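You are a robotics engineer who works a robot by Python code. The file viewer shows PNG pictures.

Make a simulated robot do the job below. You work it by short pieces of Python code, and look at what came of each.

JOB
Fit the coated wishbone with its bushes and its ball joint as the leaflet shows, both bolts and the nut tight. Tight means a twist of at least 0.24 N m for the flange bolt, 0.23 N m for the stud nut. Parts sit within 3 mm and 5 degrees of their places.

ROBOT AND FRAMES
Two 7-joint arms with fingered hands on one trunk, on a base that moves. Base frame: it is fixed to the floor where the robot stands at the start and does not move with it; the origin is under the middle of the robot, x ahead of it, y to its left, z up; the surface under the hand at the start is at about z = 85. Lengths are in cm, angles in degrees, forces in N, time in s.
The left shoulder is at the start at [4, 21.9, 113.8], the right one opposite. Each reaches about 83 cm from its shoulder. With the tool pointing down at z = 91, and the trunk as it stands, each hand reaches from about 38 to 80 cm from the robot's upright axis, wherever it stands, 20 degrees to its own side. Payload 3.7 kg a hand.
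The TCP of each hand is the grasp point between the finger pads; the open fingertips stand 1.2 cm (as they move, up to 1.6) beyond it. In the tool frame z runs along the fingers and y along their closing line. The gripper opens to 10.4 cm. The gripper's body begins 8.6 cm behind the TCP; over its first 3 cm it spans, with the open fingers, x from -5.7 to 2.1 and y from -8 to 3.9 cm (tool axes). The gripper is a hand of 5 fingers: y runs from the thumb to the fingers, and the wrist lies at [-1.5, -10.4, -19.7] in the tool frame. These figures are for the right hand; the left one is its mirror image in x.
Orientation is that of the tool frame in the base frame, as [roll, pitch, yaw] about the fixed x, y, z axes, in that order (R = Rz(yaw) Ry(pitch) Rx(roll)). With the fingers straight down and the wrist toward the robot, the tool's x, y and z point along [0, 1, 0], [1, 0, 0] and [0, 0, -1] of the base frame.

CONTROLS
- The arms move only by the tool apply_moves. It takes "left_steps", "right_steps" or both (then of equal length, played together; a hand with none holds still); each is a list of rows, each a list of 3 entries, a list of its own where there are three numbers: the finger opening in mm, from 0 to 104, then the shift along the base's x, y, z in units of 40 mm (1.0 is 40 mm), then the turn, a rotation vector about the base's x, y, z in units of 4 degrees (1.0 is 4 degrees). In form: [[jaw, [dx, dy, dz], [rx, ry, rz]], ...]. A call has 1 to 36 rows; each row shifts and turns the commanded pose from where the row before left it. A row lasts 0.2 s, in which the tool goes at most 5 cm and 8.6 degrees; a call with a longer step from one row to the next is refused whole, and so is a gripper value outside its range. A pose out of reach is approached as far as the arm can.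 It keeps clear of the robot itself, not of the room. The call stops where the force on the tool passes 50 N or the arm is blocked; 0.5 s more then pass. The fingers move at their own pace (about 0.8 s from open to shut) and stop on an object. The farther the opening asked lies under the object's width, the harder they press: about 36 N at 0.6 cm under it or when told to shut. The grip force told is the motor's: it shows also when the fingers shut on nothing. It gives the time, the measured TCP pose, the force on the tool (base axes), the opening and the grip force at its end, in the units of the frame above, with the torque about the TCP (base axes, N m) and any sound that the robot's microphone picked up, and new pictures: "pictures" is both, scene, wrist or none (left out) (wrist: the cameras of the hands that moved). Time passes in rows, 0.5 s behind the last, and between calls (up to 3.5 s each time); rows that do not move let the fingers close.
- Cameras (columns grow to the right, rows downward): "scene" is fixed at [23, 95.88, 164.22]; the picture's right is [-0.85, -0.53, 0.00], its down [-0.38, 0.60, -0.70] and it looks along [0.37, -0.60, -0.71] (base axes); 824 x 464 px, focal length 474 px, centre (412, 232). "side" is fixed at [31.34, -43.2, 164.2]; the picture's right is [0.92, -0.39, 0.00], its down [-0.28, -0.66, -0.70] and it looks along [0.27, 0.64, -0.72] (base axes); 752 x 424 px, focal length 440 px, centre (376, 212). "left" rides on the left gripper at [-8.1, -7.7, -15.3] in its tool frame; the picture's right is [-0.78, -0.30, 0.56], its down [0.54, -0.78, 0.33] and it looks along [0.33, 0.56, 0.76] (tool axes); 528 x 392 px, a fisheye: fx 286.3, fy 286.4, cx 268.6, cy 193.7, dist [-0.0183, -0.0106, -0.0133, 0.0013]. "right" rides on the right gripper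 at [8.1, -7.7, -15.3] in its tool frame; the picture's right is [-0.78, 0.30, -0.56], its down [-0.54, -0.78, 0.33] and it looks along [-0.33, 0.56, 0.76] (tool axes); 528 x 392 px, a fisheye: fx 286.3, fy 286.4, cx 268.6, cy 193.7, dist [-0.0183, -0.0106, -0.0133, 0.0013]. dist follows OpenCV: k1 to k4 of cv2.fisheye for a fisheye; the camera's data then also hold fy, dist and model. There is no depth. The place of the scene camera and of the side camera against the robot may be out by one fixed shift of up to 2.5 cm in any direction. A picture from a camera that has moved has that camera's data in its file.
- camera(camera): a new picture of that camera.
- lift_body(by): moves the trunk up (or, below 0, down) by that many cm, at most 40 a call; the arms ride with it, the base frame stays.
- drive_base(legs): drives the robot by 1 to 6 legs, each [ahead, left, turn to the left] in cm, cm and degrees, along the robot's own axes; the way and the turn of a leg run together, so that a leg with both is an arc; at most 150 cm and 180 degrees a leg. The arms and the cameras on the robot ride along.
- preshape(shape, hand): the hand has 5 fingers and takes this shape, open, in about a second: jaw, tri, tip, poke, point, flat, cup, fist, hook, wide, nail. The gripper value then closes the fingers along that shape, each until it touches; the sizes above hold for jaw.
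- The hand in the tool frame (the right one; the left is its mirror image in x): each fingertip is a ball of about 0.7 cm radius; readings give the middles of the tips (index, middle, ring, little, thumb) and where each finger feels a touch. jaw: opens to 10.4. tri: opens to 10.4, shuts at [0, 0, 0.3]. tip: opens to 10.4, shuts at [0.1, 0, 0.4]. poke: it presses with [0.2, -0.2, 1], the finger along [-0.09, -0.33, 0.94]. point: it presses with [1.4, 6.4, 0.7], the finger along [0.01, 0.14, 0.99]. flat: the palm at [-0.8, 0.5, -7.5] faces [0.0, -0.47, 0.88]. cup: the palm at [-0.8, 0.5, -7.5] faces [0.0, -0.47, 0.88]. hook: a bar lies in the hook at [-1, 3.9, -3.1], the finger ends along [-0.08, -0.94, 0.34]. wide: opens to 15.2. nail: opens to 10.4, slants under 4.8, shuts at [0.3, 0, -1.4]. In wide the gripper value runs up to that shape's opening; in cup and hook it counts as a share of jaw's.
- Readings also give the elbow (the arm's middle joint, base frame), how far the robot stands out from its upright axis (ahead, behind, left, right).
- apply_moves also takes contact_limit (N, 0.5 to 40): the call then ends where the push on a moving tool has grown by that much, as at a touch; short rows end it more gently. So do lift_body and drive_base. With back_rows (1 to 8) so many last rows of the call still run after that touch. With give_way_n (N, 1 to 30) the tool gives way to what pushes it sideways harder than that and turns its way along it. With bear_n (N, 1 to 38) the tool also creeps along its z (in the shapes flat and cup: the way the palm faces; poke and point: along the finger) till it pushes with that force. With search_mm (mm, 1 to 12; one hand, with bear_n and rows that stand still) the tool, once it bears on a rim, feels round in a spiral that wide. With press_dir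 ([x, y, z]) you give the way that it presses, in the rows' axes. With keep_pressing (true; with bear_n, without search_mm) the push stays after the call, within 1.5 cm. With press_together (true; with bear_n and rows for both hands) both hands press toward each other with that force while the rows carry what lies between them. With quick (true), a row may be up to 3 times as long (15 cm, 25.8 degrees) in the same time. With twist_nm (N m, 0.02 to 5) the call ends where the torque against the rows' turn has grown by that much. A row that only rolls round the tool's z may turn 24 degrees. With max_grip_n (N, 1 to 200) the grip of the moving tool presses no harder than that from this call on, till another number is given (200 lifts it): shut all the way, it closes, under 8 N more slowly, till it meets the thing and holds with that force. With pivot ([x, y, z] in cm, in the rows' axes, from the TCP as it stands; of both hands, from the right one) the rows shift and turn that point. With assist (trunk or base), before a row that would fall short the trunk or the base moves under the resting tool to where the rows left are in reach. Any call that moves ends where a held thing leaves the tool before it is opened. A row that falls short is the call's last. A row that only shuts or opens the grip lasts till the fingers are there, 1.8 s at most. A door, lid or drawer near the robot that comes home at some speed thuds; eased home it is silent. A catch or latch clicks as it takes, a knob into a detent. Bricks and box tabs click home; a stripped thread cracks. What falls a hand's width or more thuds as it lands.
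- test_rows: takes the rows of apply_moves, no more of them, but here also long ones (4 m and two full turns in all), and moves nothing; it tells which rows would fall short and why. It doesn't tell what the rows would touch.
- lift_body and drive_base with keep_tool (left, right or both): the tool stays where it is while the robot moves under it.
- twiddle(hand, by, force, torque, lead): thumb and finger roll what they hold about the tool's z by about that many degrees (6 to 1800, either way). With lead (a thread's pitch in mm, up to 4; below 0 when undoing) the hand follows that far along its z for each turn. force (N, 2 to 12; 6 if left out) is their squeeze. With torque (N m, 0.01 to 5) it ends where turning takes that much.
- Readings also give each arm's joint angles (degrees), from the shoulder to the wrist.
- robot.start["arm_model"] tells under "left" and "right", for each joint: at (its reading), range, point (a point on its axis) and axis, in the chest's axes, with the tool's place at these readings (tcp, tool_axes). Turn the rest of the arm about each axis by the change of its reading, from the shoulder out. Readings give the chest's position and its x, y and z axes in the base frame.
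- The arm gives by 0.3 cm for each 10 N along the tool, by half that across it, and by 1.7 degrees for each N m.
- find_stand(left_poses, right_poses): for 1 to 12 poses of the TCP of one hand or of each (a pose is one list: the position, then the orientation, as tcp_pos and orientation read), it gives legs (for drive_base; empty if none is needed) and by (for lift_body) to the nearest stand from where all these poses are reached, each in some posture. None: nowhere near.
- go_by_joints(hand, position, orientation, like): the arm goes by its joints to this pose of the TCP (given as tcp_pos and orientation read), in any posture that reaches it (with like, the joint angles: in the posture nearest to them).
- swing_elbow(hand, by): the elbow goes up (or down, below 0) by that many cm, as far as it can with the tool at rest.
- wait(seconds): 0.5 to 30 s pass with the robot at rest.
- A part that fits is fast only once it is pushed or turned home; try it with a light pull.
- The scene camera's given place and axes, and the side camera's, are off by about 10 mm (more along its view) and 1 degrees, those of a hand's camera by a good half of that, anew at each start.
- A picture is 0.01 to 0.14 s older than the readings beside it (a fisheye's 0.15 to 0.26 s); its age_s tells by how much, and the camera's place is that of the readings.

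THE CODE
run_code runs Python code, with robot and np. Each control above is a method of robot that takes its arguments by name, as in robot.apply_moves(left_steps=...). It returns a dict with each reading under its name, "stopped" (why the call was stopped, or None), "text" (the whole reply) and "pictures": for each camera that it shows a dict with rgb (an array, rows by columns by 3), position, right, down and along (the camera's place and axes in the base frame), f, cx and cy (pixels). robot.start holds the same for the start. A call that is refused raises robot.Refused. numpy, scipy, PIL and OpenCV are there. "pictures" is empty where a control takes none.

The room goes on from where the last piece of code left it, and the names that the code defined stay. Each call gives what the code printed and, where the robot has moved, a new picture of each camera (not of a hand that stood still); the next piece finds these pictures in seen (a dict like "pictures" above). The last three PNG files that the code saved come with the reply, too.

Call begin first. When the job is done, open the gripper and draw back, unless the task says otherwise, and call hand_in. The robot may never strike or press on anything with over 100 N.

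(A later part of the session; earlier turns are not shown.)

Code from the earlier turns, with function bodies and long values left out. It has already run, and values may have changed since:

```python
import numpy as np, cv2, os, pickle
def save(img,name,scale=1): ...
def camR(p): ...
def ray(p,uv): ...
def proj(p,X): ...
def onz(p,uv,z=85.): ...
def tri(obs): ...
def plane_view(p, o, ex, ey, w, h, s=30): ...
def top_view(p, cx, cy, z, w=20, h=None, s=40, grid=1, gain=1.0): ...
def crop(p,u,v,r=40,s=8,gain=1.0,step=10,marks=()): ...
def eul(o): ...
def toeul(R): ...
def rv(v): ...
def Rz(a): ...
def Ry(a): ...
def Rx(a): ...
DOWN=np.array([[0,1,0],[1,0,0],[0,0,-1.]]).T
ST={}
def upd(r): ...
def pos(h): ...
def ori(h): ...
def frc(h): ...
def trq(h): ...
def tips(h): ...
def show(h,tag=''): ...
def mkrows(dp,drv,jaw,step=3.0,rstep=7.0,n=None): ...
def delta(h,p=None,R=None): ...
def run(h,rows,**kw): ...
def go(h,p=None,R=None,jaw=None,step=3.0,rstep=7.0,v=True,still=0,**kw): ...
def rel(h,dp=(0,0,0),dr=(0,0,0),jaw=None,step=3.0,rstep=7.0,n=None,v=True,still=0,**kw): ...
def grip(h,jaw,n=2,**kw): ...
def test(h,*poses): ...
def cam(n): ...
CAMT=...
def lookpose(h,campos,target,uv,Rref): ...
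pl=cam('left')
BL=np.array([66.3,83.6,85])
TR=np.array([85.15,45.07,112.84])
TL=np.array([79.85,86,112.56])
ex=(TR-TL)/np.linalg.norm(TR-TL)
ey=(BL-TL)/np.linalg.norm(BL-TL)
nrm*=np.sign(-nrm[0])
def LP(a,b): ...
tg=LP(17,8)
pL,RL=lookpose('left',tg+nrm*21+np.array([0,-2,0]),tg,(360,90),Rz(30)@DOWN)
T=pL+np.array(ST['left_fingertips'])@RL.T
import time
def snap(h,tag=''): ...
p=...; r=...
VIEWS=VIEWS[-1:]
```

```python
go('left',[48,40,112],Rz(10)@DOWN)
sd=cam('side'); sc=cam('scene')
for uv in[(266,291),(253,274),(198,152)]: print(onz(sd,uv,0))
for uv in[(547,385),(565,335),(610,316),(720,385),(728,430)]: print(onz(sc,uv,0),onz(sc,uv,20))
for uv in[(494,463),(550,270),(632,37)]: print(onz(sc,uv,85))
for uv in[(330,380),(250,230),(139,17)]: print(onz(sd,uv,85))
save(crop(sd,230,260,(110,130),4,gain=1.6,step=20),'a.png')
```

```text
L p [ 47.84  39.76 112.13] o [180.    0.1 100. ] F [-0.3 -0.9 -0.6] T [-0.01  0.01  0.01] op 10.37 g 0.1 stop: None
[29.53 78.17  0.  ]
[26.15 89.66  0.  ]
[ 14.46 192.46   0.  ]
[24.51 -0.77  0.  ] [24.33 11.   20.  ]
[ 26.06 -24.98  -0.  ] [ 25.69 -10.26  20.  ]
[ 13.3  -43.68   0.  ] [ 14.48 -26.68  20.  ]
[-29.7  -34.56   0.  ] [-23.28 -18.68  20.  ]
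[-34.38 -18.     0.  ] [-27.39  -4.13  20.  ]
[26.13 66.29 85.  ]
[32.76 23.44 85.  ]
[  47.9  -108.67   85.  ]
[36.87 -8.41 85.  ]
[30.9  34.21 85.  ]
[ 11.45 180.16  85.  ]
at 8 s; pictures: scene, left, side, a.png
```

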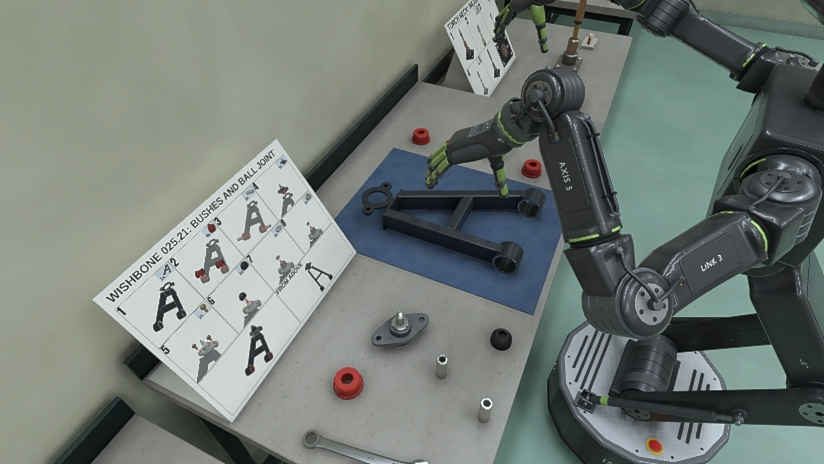

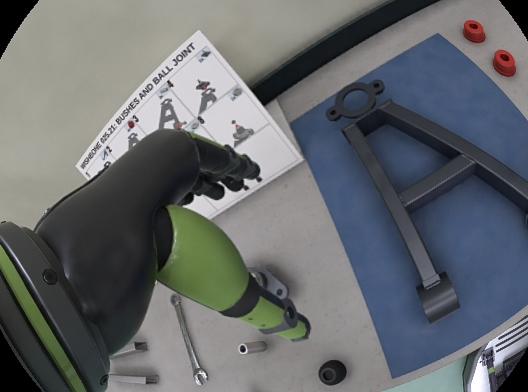

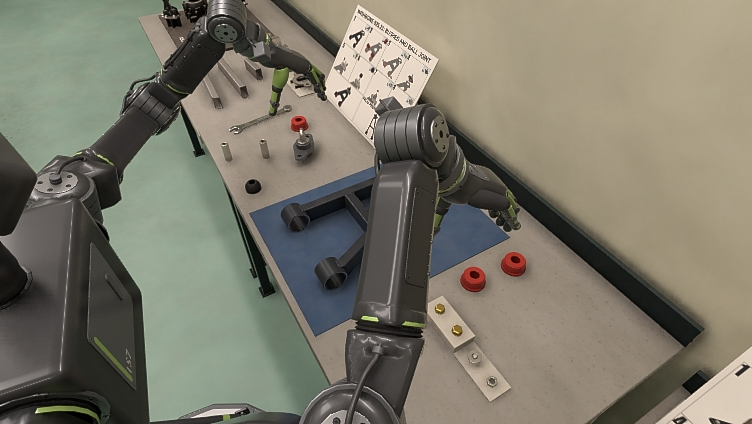

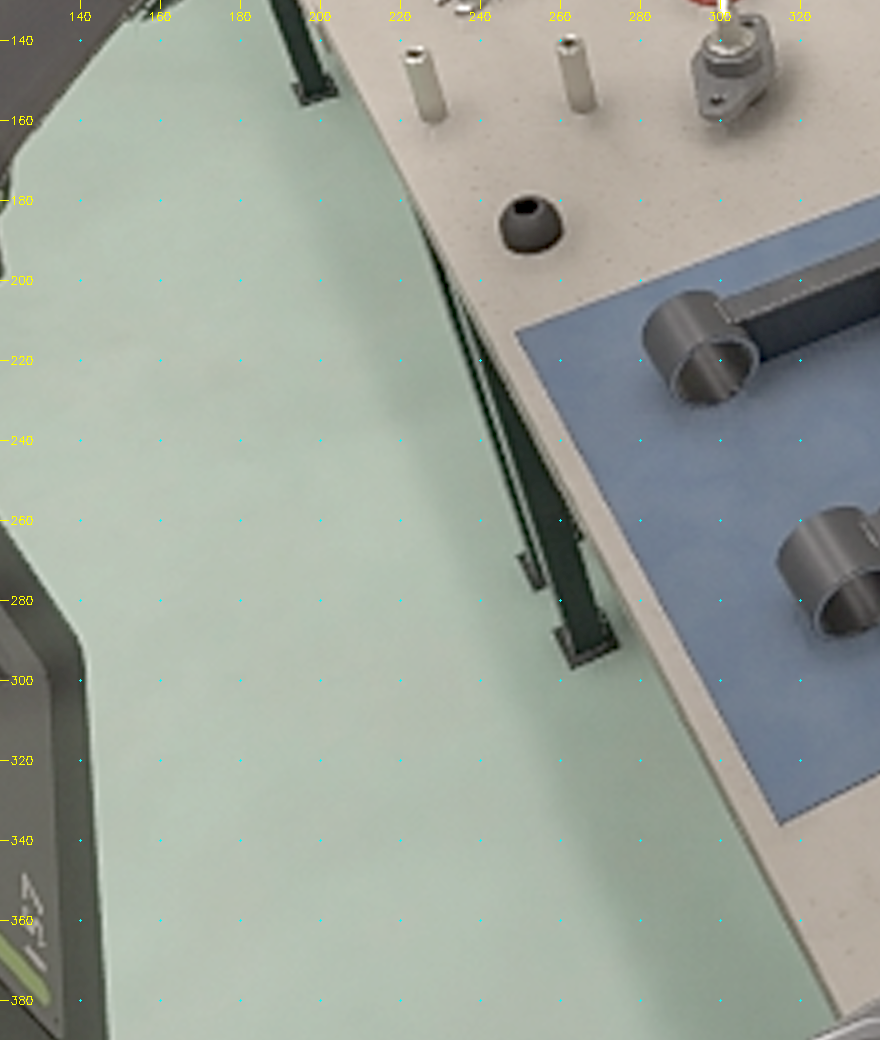

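```python
r=upd(robot.drive_base(legs=[[0,30,8]])); print(r['text'])
tg=LP(17,8)
pL,RL=lookpose('left',tg+nrm*23+np.array([0,-2,0]),tg,(360,90),Rz(25)@DOWN)
T=pL+np.array(ST['left_fingertips'])@RL.T
print(pL,toeul(RL),T,(T-TL)@nrm)
test('left',(pL,RL))
```

```text
time_s: 10.6
left_tcp_pos: [39.96, 76.62, 112.23]
left_orientation: [-180.0, 0.2, 107.9]
left_ft_force: [-0.6, 0.7, 0.0]
left_ft_torque: [-0.01, 0.0, 0.01]
left_opening: 10.37
left_grip_force: 0.0
left_shape: jaw
left_fingertips: [[-0.6, 5.87, 0.36], [1.12, 5.95, 0.44], [2.82, 5.94, 0.05], [4.29, 5.76, -1.96], [-0.03, -5.82, 0.29]]
left_joint angles: [76.3, 64.8, -34.8, 102.1, 67.0, -103.6, 32.6]
left_elbow: [9.51, 82.55, 112.09]
right_tcp_pos: [58.09, 30.83, 115.58]
right_orientation: [-179.9, 0.1, 97.7]
right_ft_force: [-0.1, -1.0, -0.2]
right_ft_torque: [0.0, -0.02, -0.02]
right_opening: 10.35
right_grip_force: 0.1
right_shape: jaw
right_fingertips: [[0.52, 5.74, 0.26], [-1.12, 5.91, 0.36], [-2.79, 5.85, 0.0], [-4.36, 5.71, -1.87], [-0.04, -5.84, 0.19]]
right_joint angles: [100.7, 18.0, -64.1, 73.2, -119.0, 97.9, -132.6]
right_elbow: [36.09, 5.38, 120.67]
trunk travel left (down, up): [-37.6, 9.5]
robot x, y, heading: [-2.21, 30.51, 7.7]
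stands out: [67.3, 35.8, 57.8, 37.6]
chest position: [-1.86, 30.9, 113.82]
chest axes: [[0.9907, 0.1361, -0.0023], [-0.1361, 0.9907, -0.0018], [0.0021, 0.0021, 1.0]]
[ 66.53  75.57 103.44] [159.97   4.6  113.2 ] [[ 71.9   77.37 105.15]
 [ 71.32  78.98 104.97]
 [ 70.51  80.51 105.19]
 [ 69.08  81.65 106.9 ]
 [ 61.68  73.26 101.18]] [ 4.72  4.97  5.62  7.52 12.48]
4 rows: every row is in reach
left fingertips at the last pose, as now bent (base frame): [[71.7, 77.4, 105.1], [71.2, 79.0, 105.0], [70.5, 80.6, 105.2], [69.0, 81.7, 106.8], [61.5, 73.3, 101.2]]
at 11 s; pictures: scene, right, left, side
```

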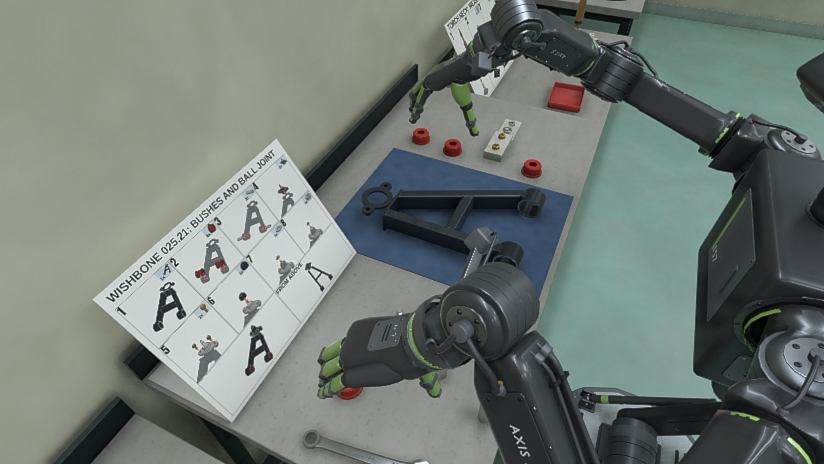

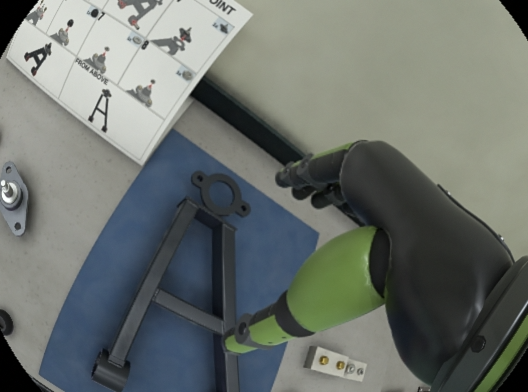

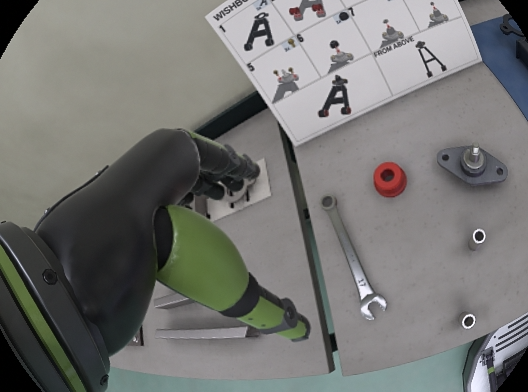

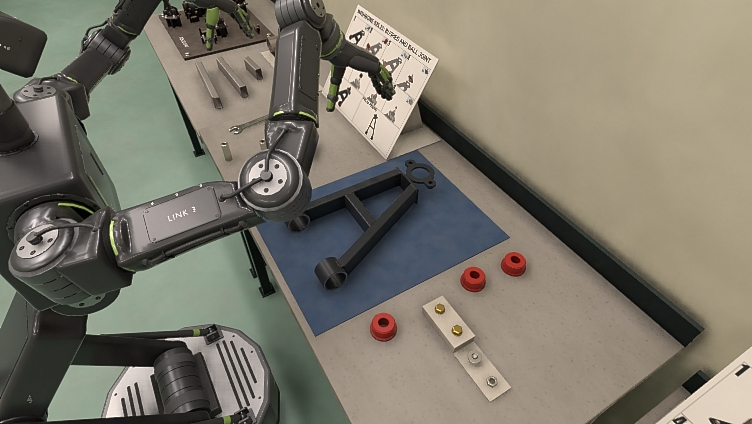

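```python
VIEWS=[]
snap('left','c'); snap('right','c')
go('left',pL,RL,still=1); p1=snap('left','c')
save(plane_view(p1,LP(8,1),ex,ey,24,13,55),'a.png')
tg=LP(10,23)
pL,RL=lookpose('left',tg+nrm*24+np.array([0,0,6]),tg,(360,150),Rz(10)@DOWN)
T=pL+np.array(ST['left_fingertips'])@RL.T
print(pL,toeul(RL),T,(T-TL)@nrm)
if ((T-TL)@nrm).min()>4 and T[:,2].min()>93:
    go('left',pL,RL,still=1); p2=snap('left','c')
    save(plane_view(p2,LP(0,11),ex,ey,24,20,45),'b.png')
```

```text
L p [ 66.3   75.65 103.28] o [160.    4.6 112.9] F [-0.7 -0.4  0.1] T [0.02 0.02 0.01] op 10.37 g 0.2 stop: None
[60.43 81.4  96.6 ] [161.12   1.45  98.85] [[ 66.12  81.72  98.17]
 [ 65.95  83.43  98.08]
 [ 65.56  85.1   98.4 ]
 [ 64.51  86.47 100.21]
 [ 55.09  80.48  94.44]] [ 6.25  6.16  6.47  8.05 14.51]
 L p [60.7  81.45 96.7 ] o [161.    1.3  99.3] F [-1.2  0.1  1.2] T [ 0.   -0.03  0.01] op 10.37 g 0.0 stop: None
at 14 s; pictures: scene, left, side, a.png, b.png
```

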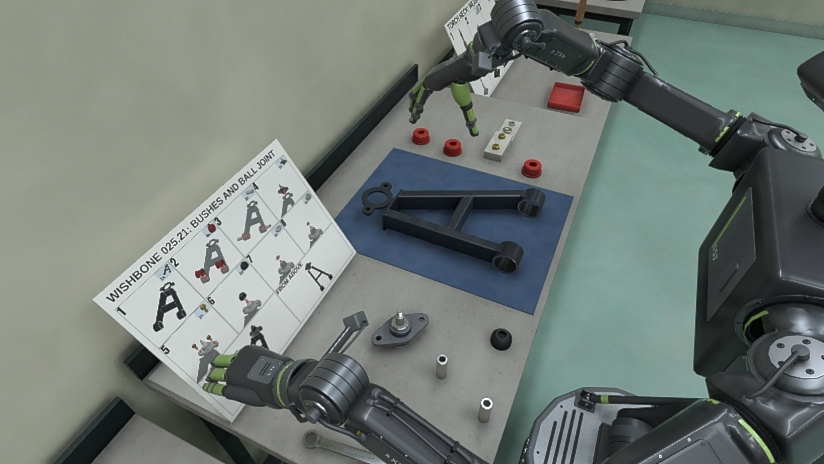

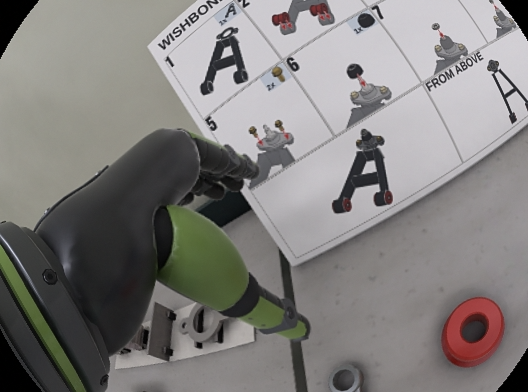

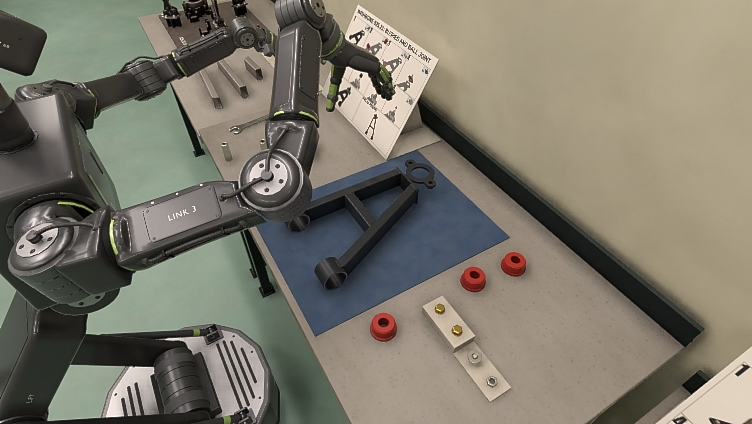

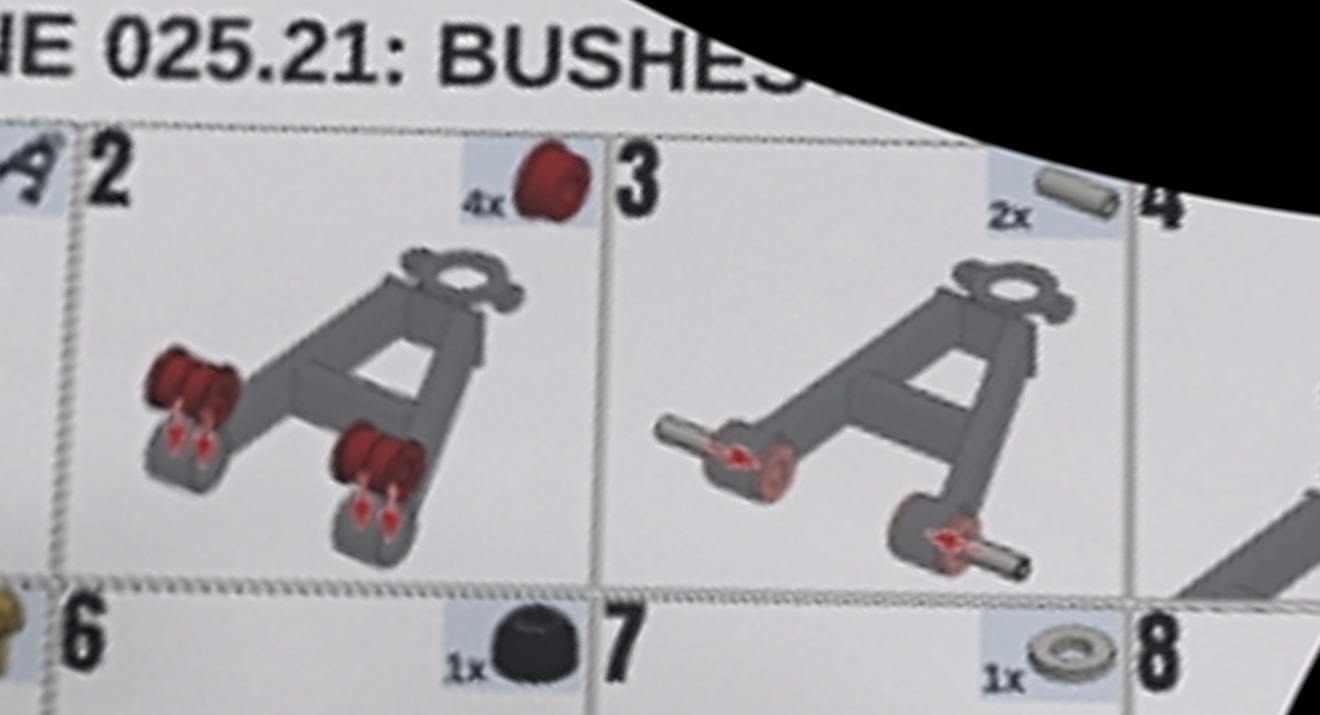

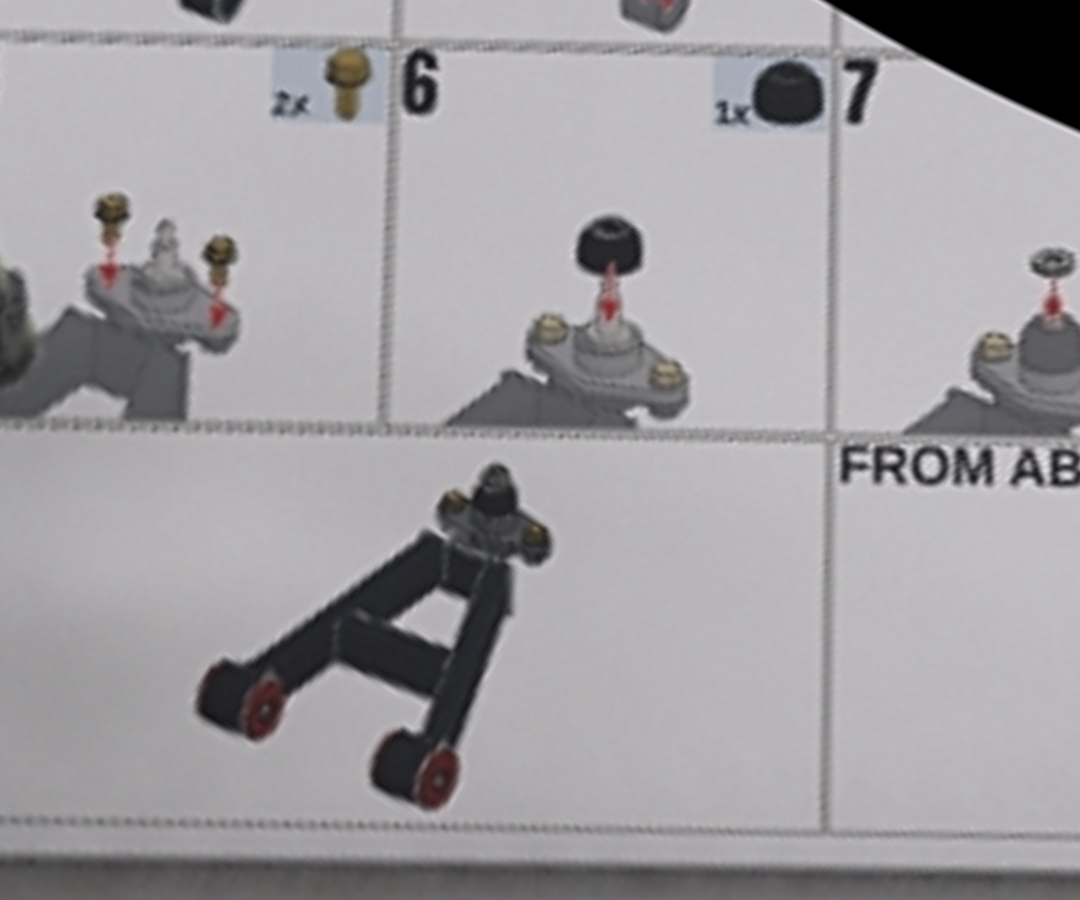

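```python
def safe(h,p,R,zmin=97):
    T=p+np.array(ST[h+'_fingertips'])@R.T
    return ((T-TL)@nrm).min()>5 and T[:,2].min()>zmin
go('left',[52,74,108],Rz(10)@DOWN)
posesL=[([50,72,104],Rz(10)@DOWN),([50,66,104],Rz(40)@DOWN),([52,80,104],Rz(-20)@DOWN),([55,72,106],Ry(-25)@Rz(10)@DOWN),
        ([52,72,105],Rx(22)@Ry(-15)@Rz(20)@DOWN),([52,74,105],Rx(-20)@Ry(-15)@Rz(10)@DOWN),([50,58,104],Rz(25)@Ry(-15)@DOWN),([54,52,104],Rz(0)@Ry(-10)@DOWN)]
for p,R in posesL:
    assert safe('left',np.array(p,float),R)
    r=go('left',p,R,still=1)
    if r['stopped']: break
    snap('left','c')
ims=[v['rgb'] for v in VIEWS[-8:]]
save(np.vstack([np.hstack(ims[0:3]),np.hstack(ims[3:6]),np.hstack(ims[6:8]+[ims[0]*0])]),'a.png')
```

```text
L p [ 52.11  73.91 108.15] o [179.8   0.3  99.9] F [ 0.  -0.2 -0.1] T [0.   0.01 0.01] op 10.37 g 0.1 stop: None
 L p [ 50.05  72.13 103.89] o [-179.9   -0.1   99.8] F [ 0.5 -0.7  0.2] T [0.01 0.   0.01] op 10.37 g 0.1 stop: None
 L p [ 49.77  65.97 103.92] o [-179.9    0.   130.2] F [ 0.1 -0.4  0.6] T [0.03 0.   0.02] op 10.37 g 0.1 stop: None
 L p [ 51.96  80.02 104.1 ] o [-179.7    0.1   69.9] F [-0.4  0.3 -0.1] T [ 0.    0.01 -0.01] op 10.37 g 0.1 stop: None
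 L p [ 55.02  71.85 105.81] o [155.1   4.4  98.9] F [-0.2 -0.4  1.3] T [-0.02 -0.03 -0.02] op 10.37 g 0.0 stop: None
 L p [ 51.97  72.1  105.23] o [158.1 -16.  110.5] F [0.  0.1 0.5] T [-0.03  0.03  0.  ] op 10.37 g 0.1 stop: None
 L p [ 52.05  74.15 104.95] o [168.9  22.5 100. ] F [0.3 0.5 0. ] T [ 0.   -0.01  0.  ] op 10.37 g 0.1 stop: None
 L p [ 49.97  57.98 104.16] o [164.9  -0.3 115.3] F [-0.4 -0.7  0.7] T [0.01 0.02 0.  ] op 10.37 g 0.1 stop: None
 L p [ 54.21  52.1  103.85] o [170.1   0.1  90.1] F [-0.3  0.9 -0.1] T [0.   0.   0.03] op 10.37 g 0.1 stop: None
at 30 s; pictures: scene, left, side, a.png
```

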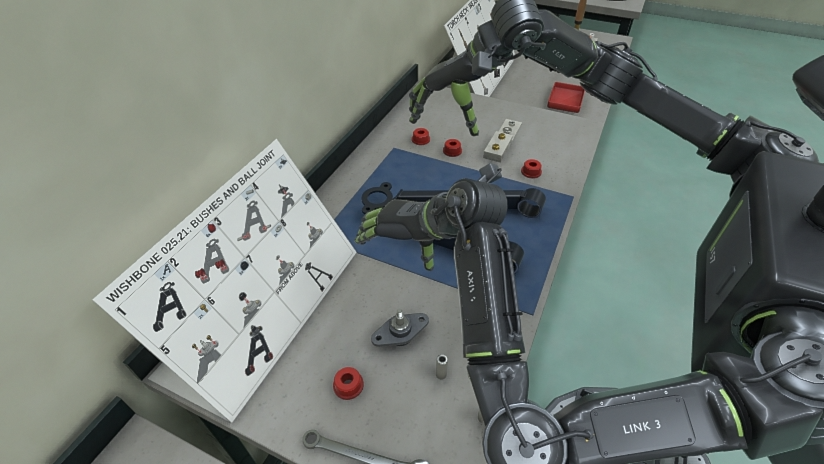

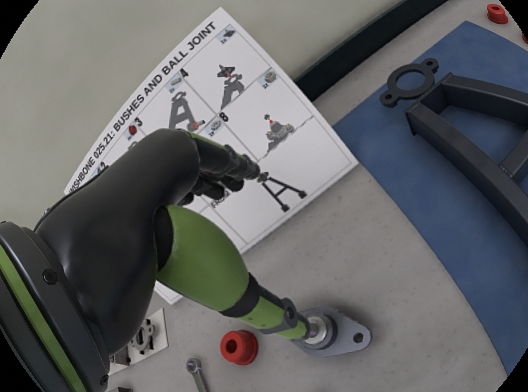

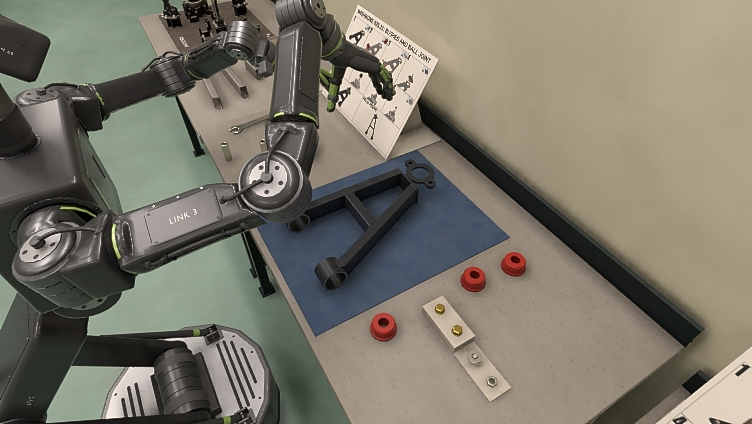

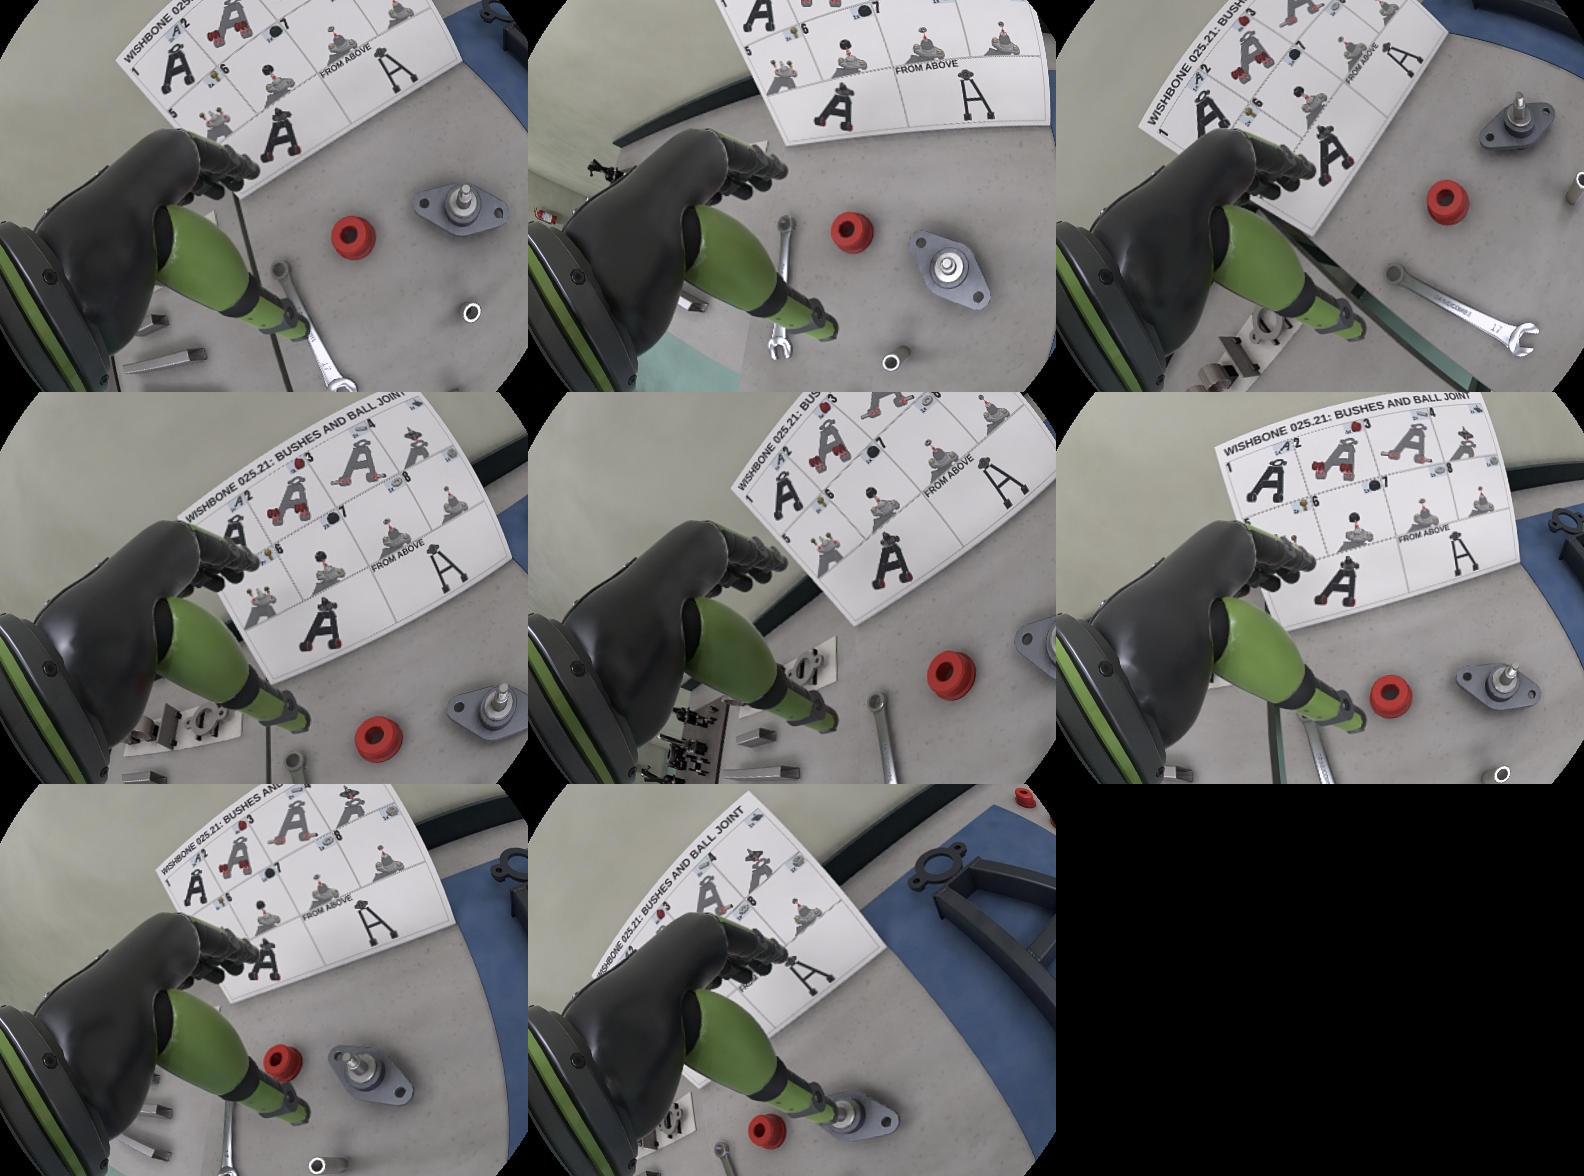

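```python
go('left',[40,84,114],Rz(15)@DOWN)
posesR=[([54,42,106],Rz(25)@DOWN),([54,46,105],Rz(55)@DOWN),([56,46,106],Rz(30)@Ry(-22)@DOWN),([54,48,106],Rx(22)@Rz(25)@Ry(-10)@DOWN),
        ([56,50,107],Rx(10)@Rz(0)@Ry(-20)@DOWN),([56,46,106],Rz(50)@Ry(-20)@Rx(-15)@DOWN),([60,36,104],Rz(30)@DOWN),([58,22,102],Rz(20)@DOWN),([50,12,102],Rz(10)@DOWN)]
test('right',*posesR)
```

```text
L p [ 39.75  83.67 113.76] o [-179.9    0.1  104.7] F [-0.5 -0.6  0.1] T [ 0.03  0.   -0.01] op 10.37 g 0.0 stop: None
18 rows: every row is in reach
right fingertips at the last pose, as now bent (base frame): [[55.5, 13.5, 101.8], [55.9, 11.9, 101.7], [56.2, 10.2, 102.1], [56.3, 8.7, 104.0], [44.1, 10.9, 101.9]]
at 34 s; pictures: scene, left, side
```

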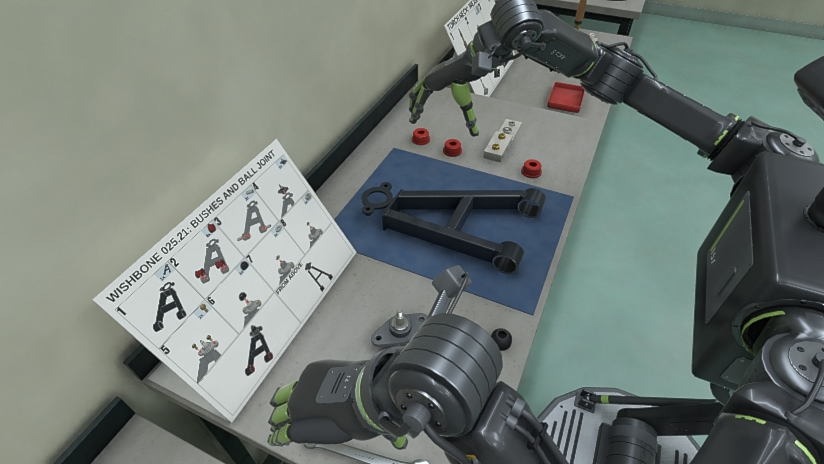

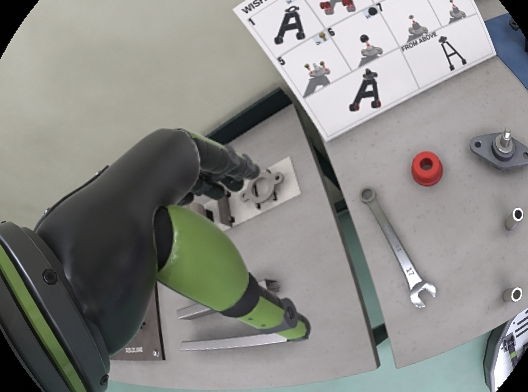

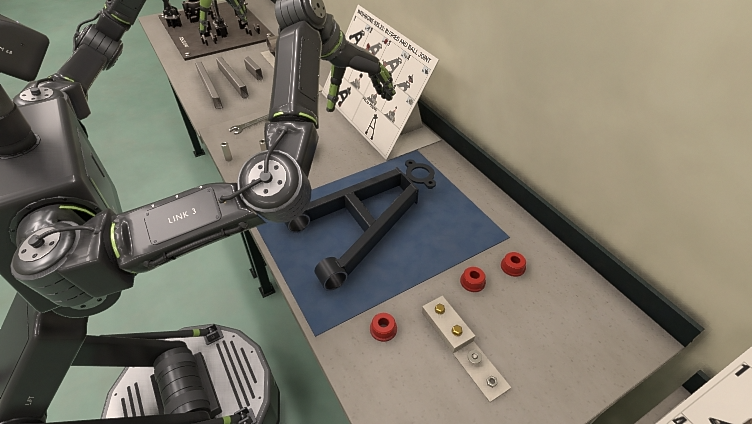

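```python
snap('left','c')
for p,R in posesR:
    assert safe('right',np.array(p,float),R)
    r=go('right',p,R,still=1)
    if r['stopped']: break
    snap('right','c')
ims=[v['rgb'] for v in VIEWS[-9:]]
save(np.vstack([np.hstack(ims[0:3]),np.hstack(ims[3:6]),np.hstack(ims[6:9])]),'a.png')
pickle.dump(VIEWS,open('views0.pkl','wb'))
```

```text
R p [ 53.94  41.81 106.11] o [179.8   0.1 115. ] F [ 0.4  0.6 -0.4] T [-0.01  0.   -0.03] op 10.35 g 0.2 stop: None
 R p [ 53.95  46.1  105.  ] o [180.   -0.4 145.3] F [ 0.  -0.6  1. ] T [-0.01  0.01  0.  ] op 10.35 g 0.0 stop: None
 R p [ 56.    46.17 106.1 ] o [158.2   0.1 119.9] F [ 0.4  0.2 -0.2] T [-0.03 -0.01 -0.01] op 10.37 g 0.1 stop: None
 R p [ 53.88  47.94 105.98] o [160.2 -19.8 116.3] F [-0.7 -0.9 -0.3] T [ 0.   -0.01 -0.02] op 10.37 g 0.1 stop: None
 R p [ 56.03  49.98 106.85] o [159.9  -9.9  90. ] F [-0.6 -1.1 -0.1] T [ 0.01 -0.01  0.01] op 10.37 g 0.1 stop: None
 R p [ 56.21  45.86 106.06] o [159.6  14.1 135. ] F [-0.1 -0.2 -0.6] T [0.03 0.   0.03] op 10.37 g 0.0 stop: None
 R p [ 59.79  36.12 103.95] o [179.7  -0.2 120.1] F [-0.4  0.7  0.5] T [ 0.06 -0.01 -0.03] op 10.37 g 0.0 stop: None
 R p [ 58.19  22.12 101.94] o [-179.6    0.2  110. ] F [-0.9 -1.1 -0.6] T [-0.02 -0.02 -0.01] op 10.37 g 0.1 stop: None
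 R p [ 49.93  11.89 102.21] o [179.8  -0.1  99.7] F [-0.8  0.1  0. ] T [-0.01 -0.02  0.  ] op 10.37 g 0.0 stop: None
at 49 s; pictures: scene, right, side, a.png
```

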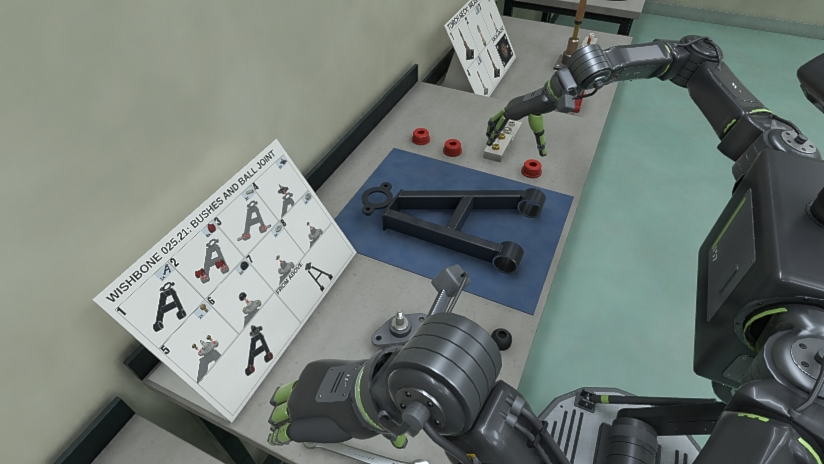

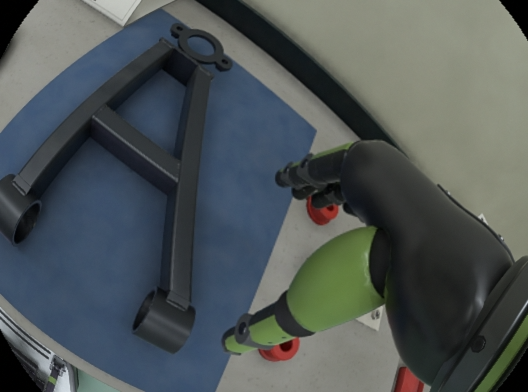

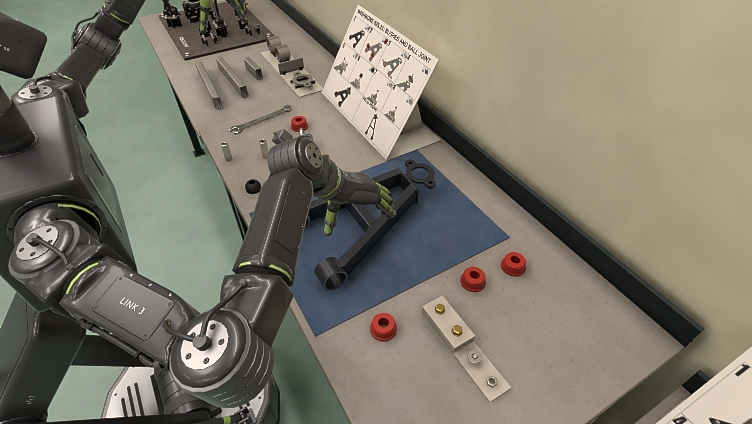

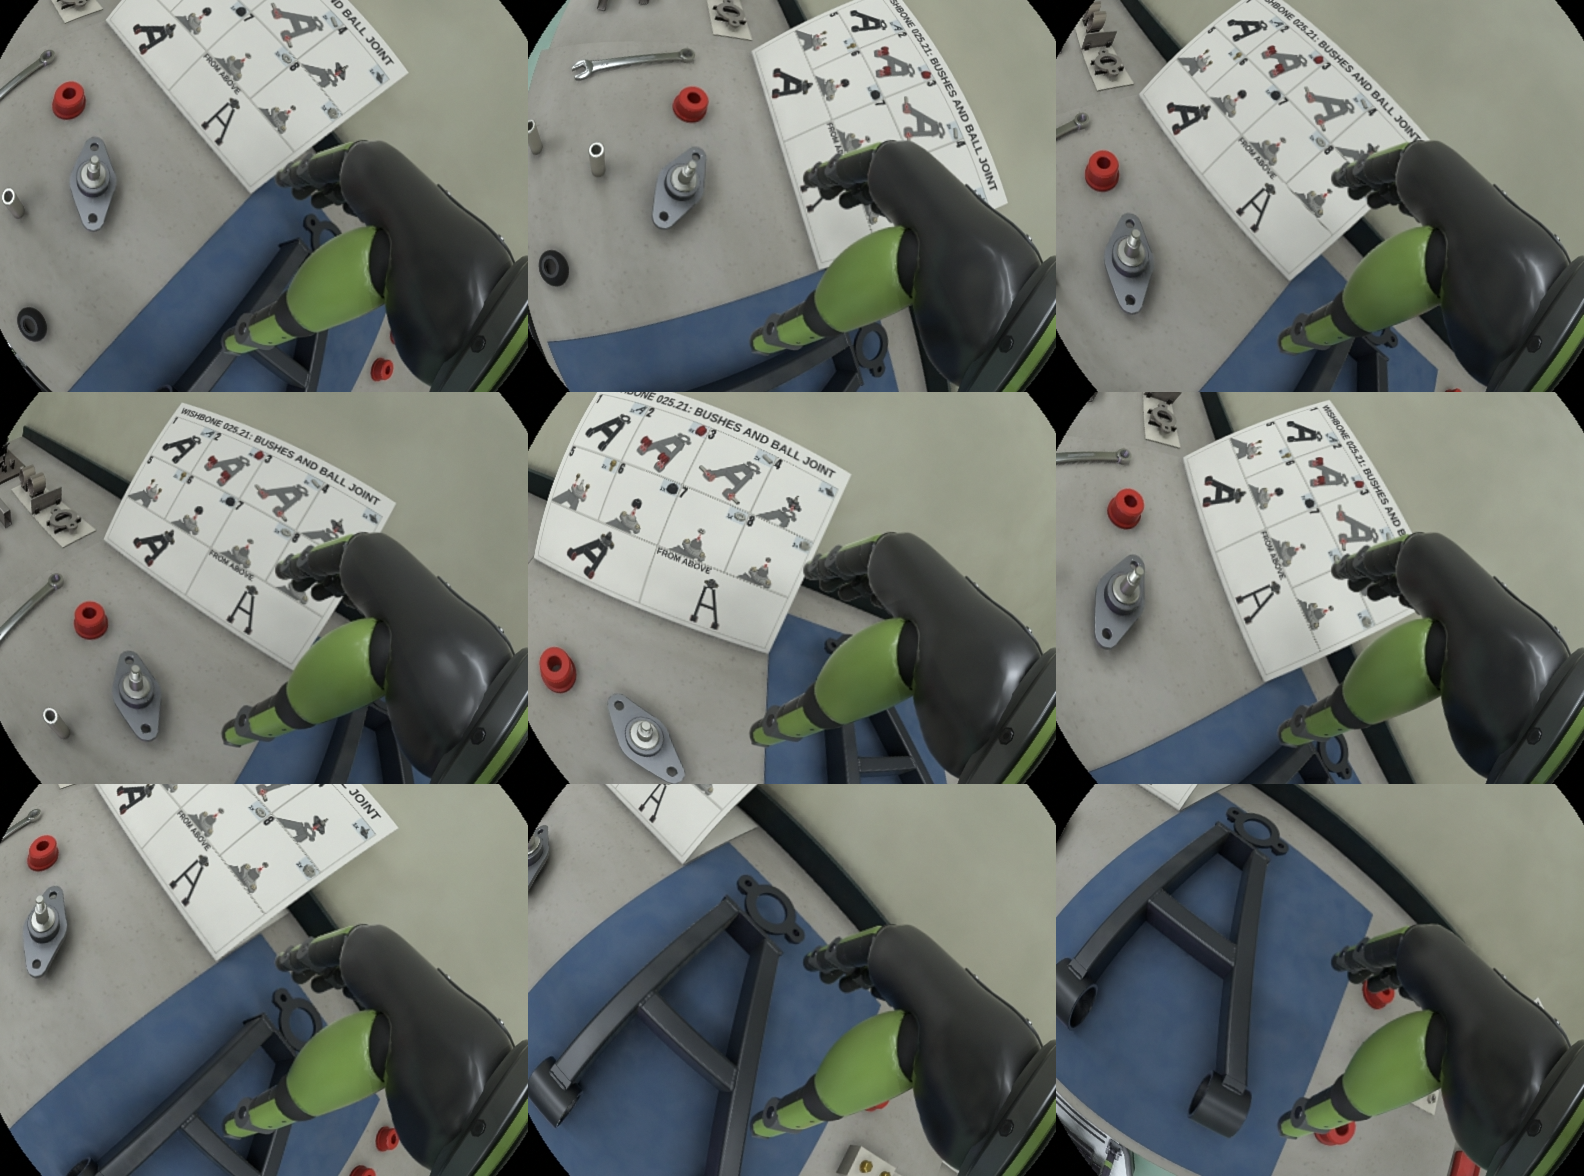

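```python
from scipy.optimize import least_squares
from scipy.sparse import lil_matrix
# hand masks
MASK={}
m=np.full((392,528),255,np.uint8)
cv2.fillPoly(m,[np.array([(0,210),(95,160),(160,120),(205,122),(268,160),(262,190),(215,210),(255,265),(318,312),(312,350),(230,325),(165,290),(120,392),(0,392)])],0); MASK['left']=m
m=np.full((392,528),255,np.uint8)
cv2.fillPoly(m,[np.array([(528,245),(450,180),(385,133),(340,135),(268,165),(275,200),(325,220),(280,285),(214,335),(220,362),(310,345),(380,320),(420,392),(528,392)])],0); MASK['right']=m
for h in MASK:
    v=[v for v in VIEWS if v['hand']==h][0]
    yy,xx=np.mgrid[:392,:528]; MASK[h][np.hypot(xx-268.6,yy-193.7)>270]=0
    MASK[h][:4]=0;MASK[h][-4:]=0;MASK[h][:,:4]=0;MASK[h][:,-4:]=0
NOM={h:(CAMT[h][0].copy(),CAMT[h][1].copy()) for h in CAMT}
def recam(v,ct=None):
    ct=ct or CAMT[v['hand']]; q=dict(v); Rc=v['R']@ct[1]
    q['position']=v['tcp']+v['R']@ct[0]; q['right'],q['down'],q['along']=Rc.T; return q
ey2=ey-ex*(ex@ey); ey2/=np.linalg.norm(ey2)
def getobs(org,e1,e2,s=14,srch=22):
    W,H=46,35
    rect=[];msk=[]
    for v in VIEWS:
        q=recam(v); im=plane_view(q,org,e1,e2,W,H,s); rect.append(cv2.GaussianBlur(cv2.cvtColor(im,cv2.COLOR_RGB2GRAY),(0,0),1.0))
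        q2=dict(q); q2['rgb']=MASK[v['hand']]; msk.append(plane_view(q2,org,e1,e2,W,H,s)>250)
    ref=int(np.argmax([m[2*s:33*s,2*s:43*s].sum() for m in msk]))
    mm=np.zeros_like(rect[ref]); mm[3*s:32*s,3*s:42*s]=255
    pts=cv2.goodFeaturesToTrack(rect[ref],90,0.02,22,mask=mm,blockSize=13).reshape(-1,2).astype(int)
    obs=[]; r=20
    for j,(u,w) in enumerate(pts):
        if not msk[ref][w-r:w+r+1,u-r:u+r+1].all(): continue
        T=rect[ref][w-r:w+r+1,u-r:u+r+1]
        for i,v in enumerate(VIEWS):
            a0,b0=max(0,w-r-srch),max(0,u-r-srch)
            Sx=rect[i][a0:w+r+srch+1,b0:u+r+srch+1]
            c=cv2.matchTemplate(Sx,T,cv2.TM_CCOEFF_NORMED); _,mx,_,(x,y)=cv2.minMaxLoc(c)
            if mx<0.88 or x in(0,c.shape[1]-1) or y in(0,c.shape[0]-1): continue
            if not msk[i][a0+y:a0+y+2*r+1,b0+x:b0+x+2*r+1].all(): continue
            dx=0.5*(c[y,x-1]-c[y,x+1])/(c[y,x-1]-2*c[y,x]+c[y,x+1]); dy=0.5*(c[y-1,x]-c[y+1,x])/(c[y-1,x]-2*c[y,x]+c[y+1,x])
            X=org+(b0+x+dx+r)/s*e1+(a0+y+dy+r)/s*e2
            obs.append((i,j,*proj(recam(v),X)))
    return np.array(obs),pts/s,ref
org=TL-2*ex-2*ey2
obs,pts,ref=getobs(org,ex,ey2); print(ref,len(obs),np.bincount(obs[:,0].astype(int)))
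def solveBA(obs,pts,org,e1,e2,sp=0.08,sr=0.1,extra=None):
    nv=len(VIEWS); npt=len(pts); hs=['left','right']
    vi=obs[:,0].astype(int); pj=obs[:,1].astype(int); n=np.cross(e1,e2)
    extra=extra or []
    def unpack(x):
        ct={h:(NOM[h][0]+x[6*k:6*k+3],rv(x[6*k+3:6*k+6])@NOM[h][1]) for k,h in enumerate(hs)}
        pl=x[12:15]; dv=x[15:15+6*nv].reshape(nv,6); P=x[15+6*nv:15+6*nv+2*npt].reshape(npt,2)
        X=org+P[:,:1]*e1+P[:,1:]*e2+(pl[0]+pl[1]*(P[:,:1]-23)/20+pl[2]*(P[:,1:]-17)/20)*n
        return ct,dv,X,x[15+6*nv+2*npt:].reshape(-1,3)
    def f(x):
        ct,dv,X,E=unpack(x); res=[]; qs=[]
        for i,v in enumerate(VIEWS):
            w=dict(v); w['tcp']=v['tcp']+dv[i,:3]; w['R']=rv(dv[i,3:])@v['R']; q=recam(w,ct[v['hand']]); qs.append(q)
            s=vi==i
            if s.any(): res.append(((proj(q,X[pj[s]])-obs[s,2:])/0.3).ravel())
        for k,e in enumerate(extra):
            for i,uv in e: res.append((proj(qs[i],E[k])-uv)/0.4)
        res.append((dv/np.array([sp]*3+[sr]*3)).ravel()); res.append(x[:12]/np.array([.5,.5,.5,.7,.7,.7]*2)); res.append((x[15+6*nv:15+6*nv+2*npt]-pts.ravel())/5)
        return np.concatenate(res)
    E0=[tri([(recam(VIEWS[i]),uv) for i,uv in e])[0] for e in extra]
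    x0=np.concatenate([np.zeros(15+6*nv),pts.ravel(),np.ravel(E0)])
    s=least_squares(f,x0,loss='soft_l1',max_nfev=15)
    ct,dv,X,E=unpack(s.x); r=f(s.x)[:2*len(obs)]*0.3
    cov=np.linalg.inv(s.jac.T@s.jac)
    print('rms',r.std(),'med',np.median(abs(r)),'\nhandeye',s.x[:12],'\nsd',np.sqrt(np.diag(cov))[:12],'plane',s.x[12:15]); print('dv std',dv.std(0))
    return ct,dv,X,E,s.x[12:15]
t0=time.time(); ct,dv,X,E,pl=solveBA(obs,pts,org,ex,ey2); print(time.time()-t0); print(dv)
```

```text
17 980 [42 28 48 32 42 36 40 68 52 67 51 26 37 46 52 71 71 81 59 28  3]
rms 0.21344789269062214 med 0.09450646197217338 
handeye [ 0.44 -0.43 -0.16  0.32 -0.05 -0.22  0.08  0.43  0.39  0.1  -0.23 -0.14] 
sd [0.15 0.12 0.14 0.14 0.14 0.14 0.15 0.12 0.15 0.16 0.14 0.14] plane [ 0.39  0.11 -0.94]
dv std [0.12 0.09 0.13 0.21 0.08 0.1 ]
7.035707712173462
[[-0.2   0.08  0.   -0.02  0.07  0.06]
 [-0.12  0.07 -0.12 -0.03  0.05  0.07]
 [ 0.24  0.14  0.08  0.08 -0.07 -0.07]
 [ 0.04  0.13  0.15  0.11 -0.   -0.03]
 [-0.24 -0.06 -0.11 -0.07  0.08  0.02]
 [-0.1   0.05  0.09 -0.11 -0.08  0.19]
 [-0.16  0.05 -0.04  0.12  0.04 -0.06]
 [ 0.02  0.08  0.2   0.12 -0.07 -0.04]
 [-0.01 -0.01 -0.1  -0.31 -0.    0.11]
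 [ 0.01 -0.03  0.09  0.29 -0.05 -0.13]
 [-0.12 -0.01 -0.04 -0.15 -0.    0.04]
 [-0.1  -0.12 -0.28 -0.14  0.11 -0.  ]
 [ 0.01  0.13  0.2   0.01 -0.12  0.06]
 [ 0.07  0.18 -0.12  0.1   0.05 -0.03]
 [ 0.12  0.25  0.07  0.1  -0.07  0.01]
 [-0.16  0.04 -0.02 -0.07  0.    0.15]
 [ 0.17  0.06 -0.03 -0.65 -0.23  0.24]
 [-0.17 -0.02  0.    0.33  0.11 -0.07]
 [ 0.12  0.03  0.24  0.29 -0.07 -0.18]
 [ 0.04 -0.01 -0.23 -0.1   0.03 -0.04]
 [ 0.01 -0.09 -0.08 -0.07  0.02 -0.03]
 [ 0.   -0.    0.    0.   -0.   -0.  ]]
at 49 s; pictures: none, as the robot has not moved
```

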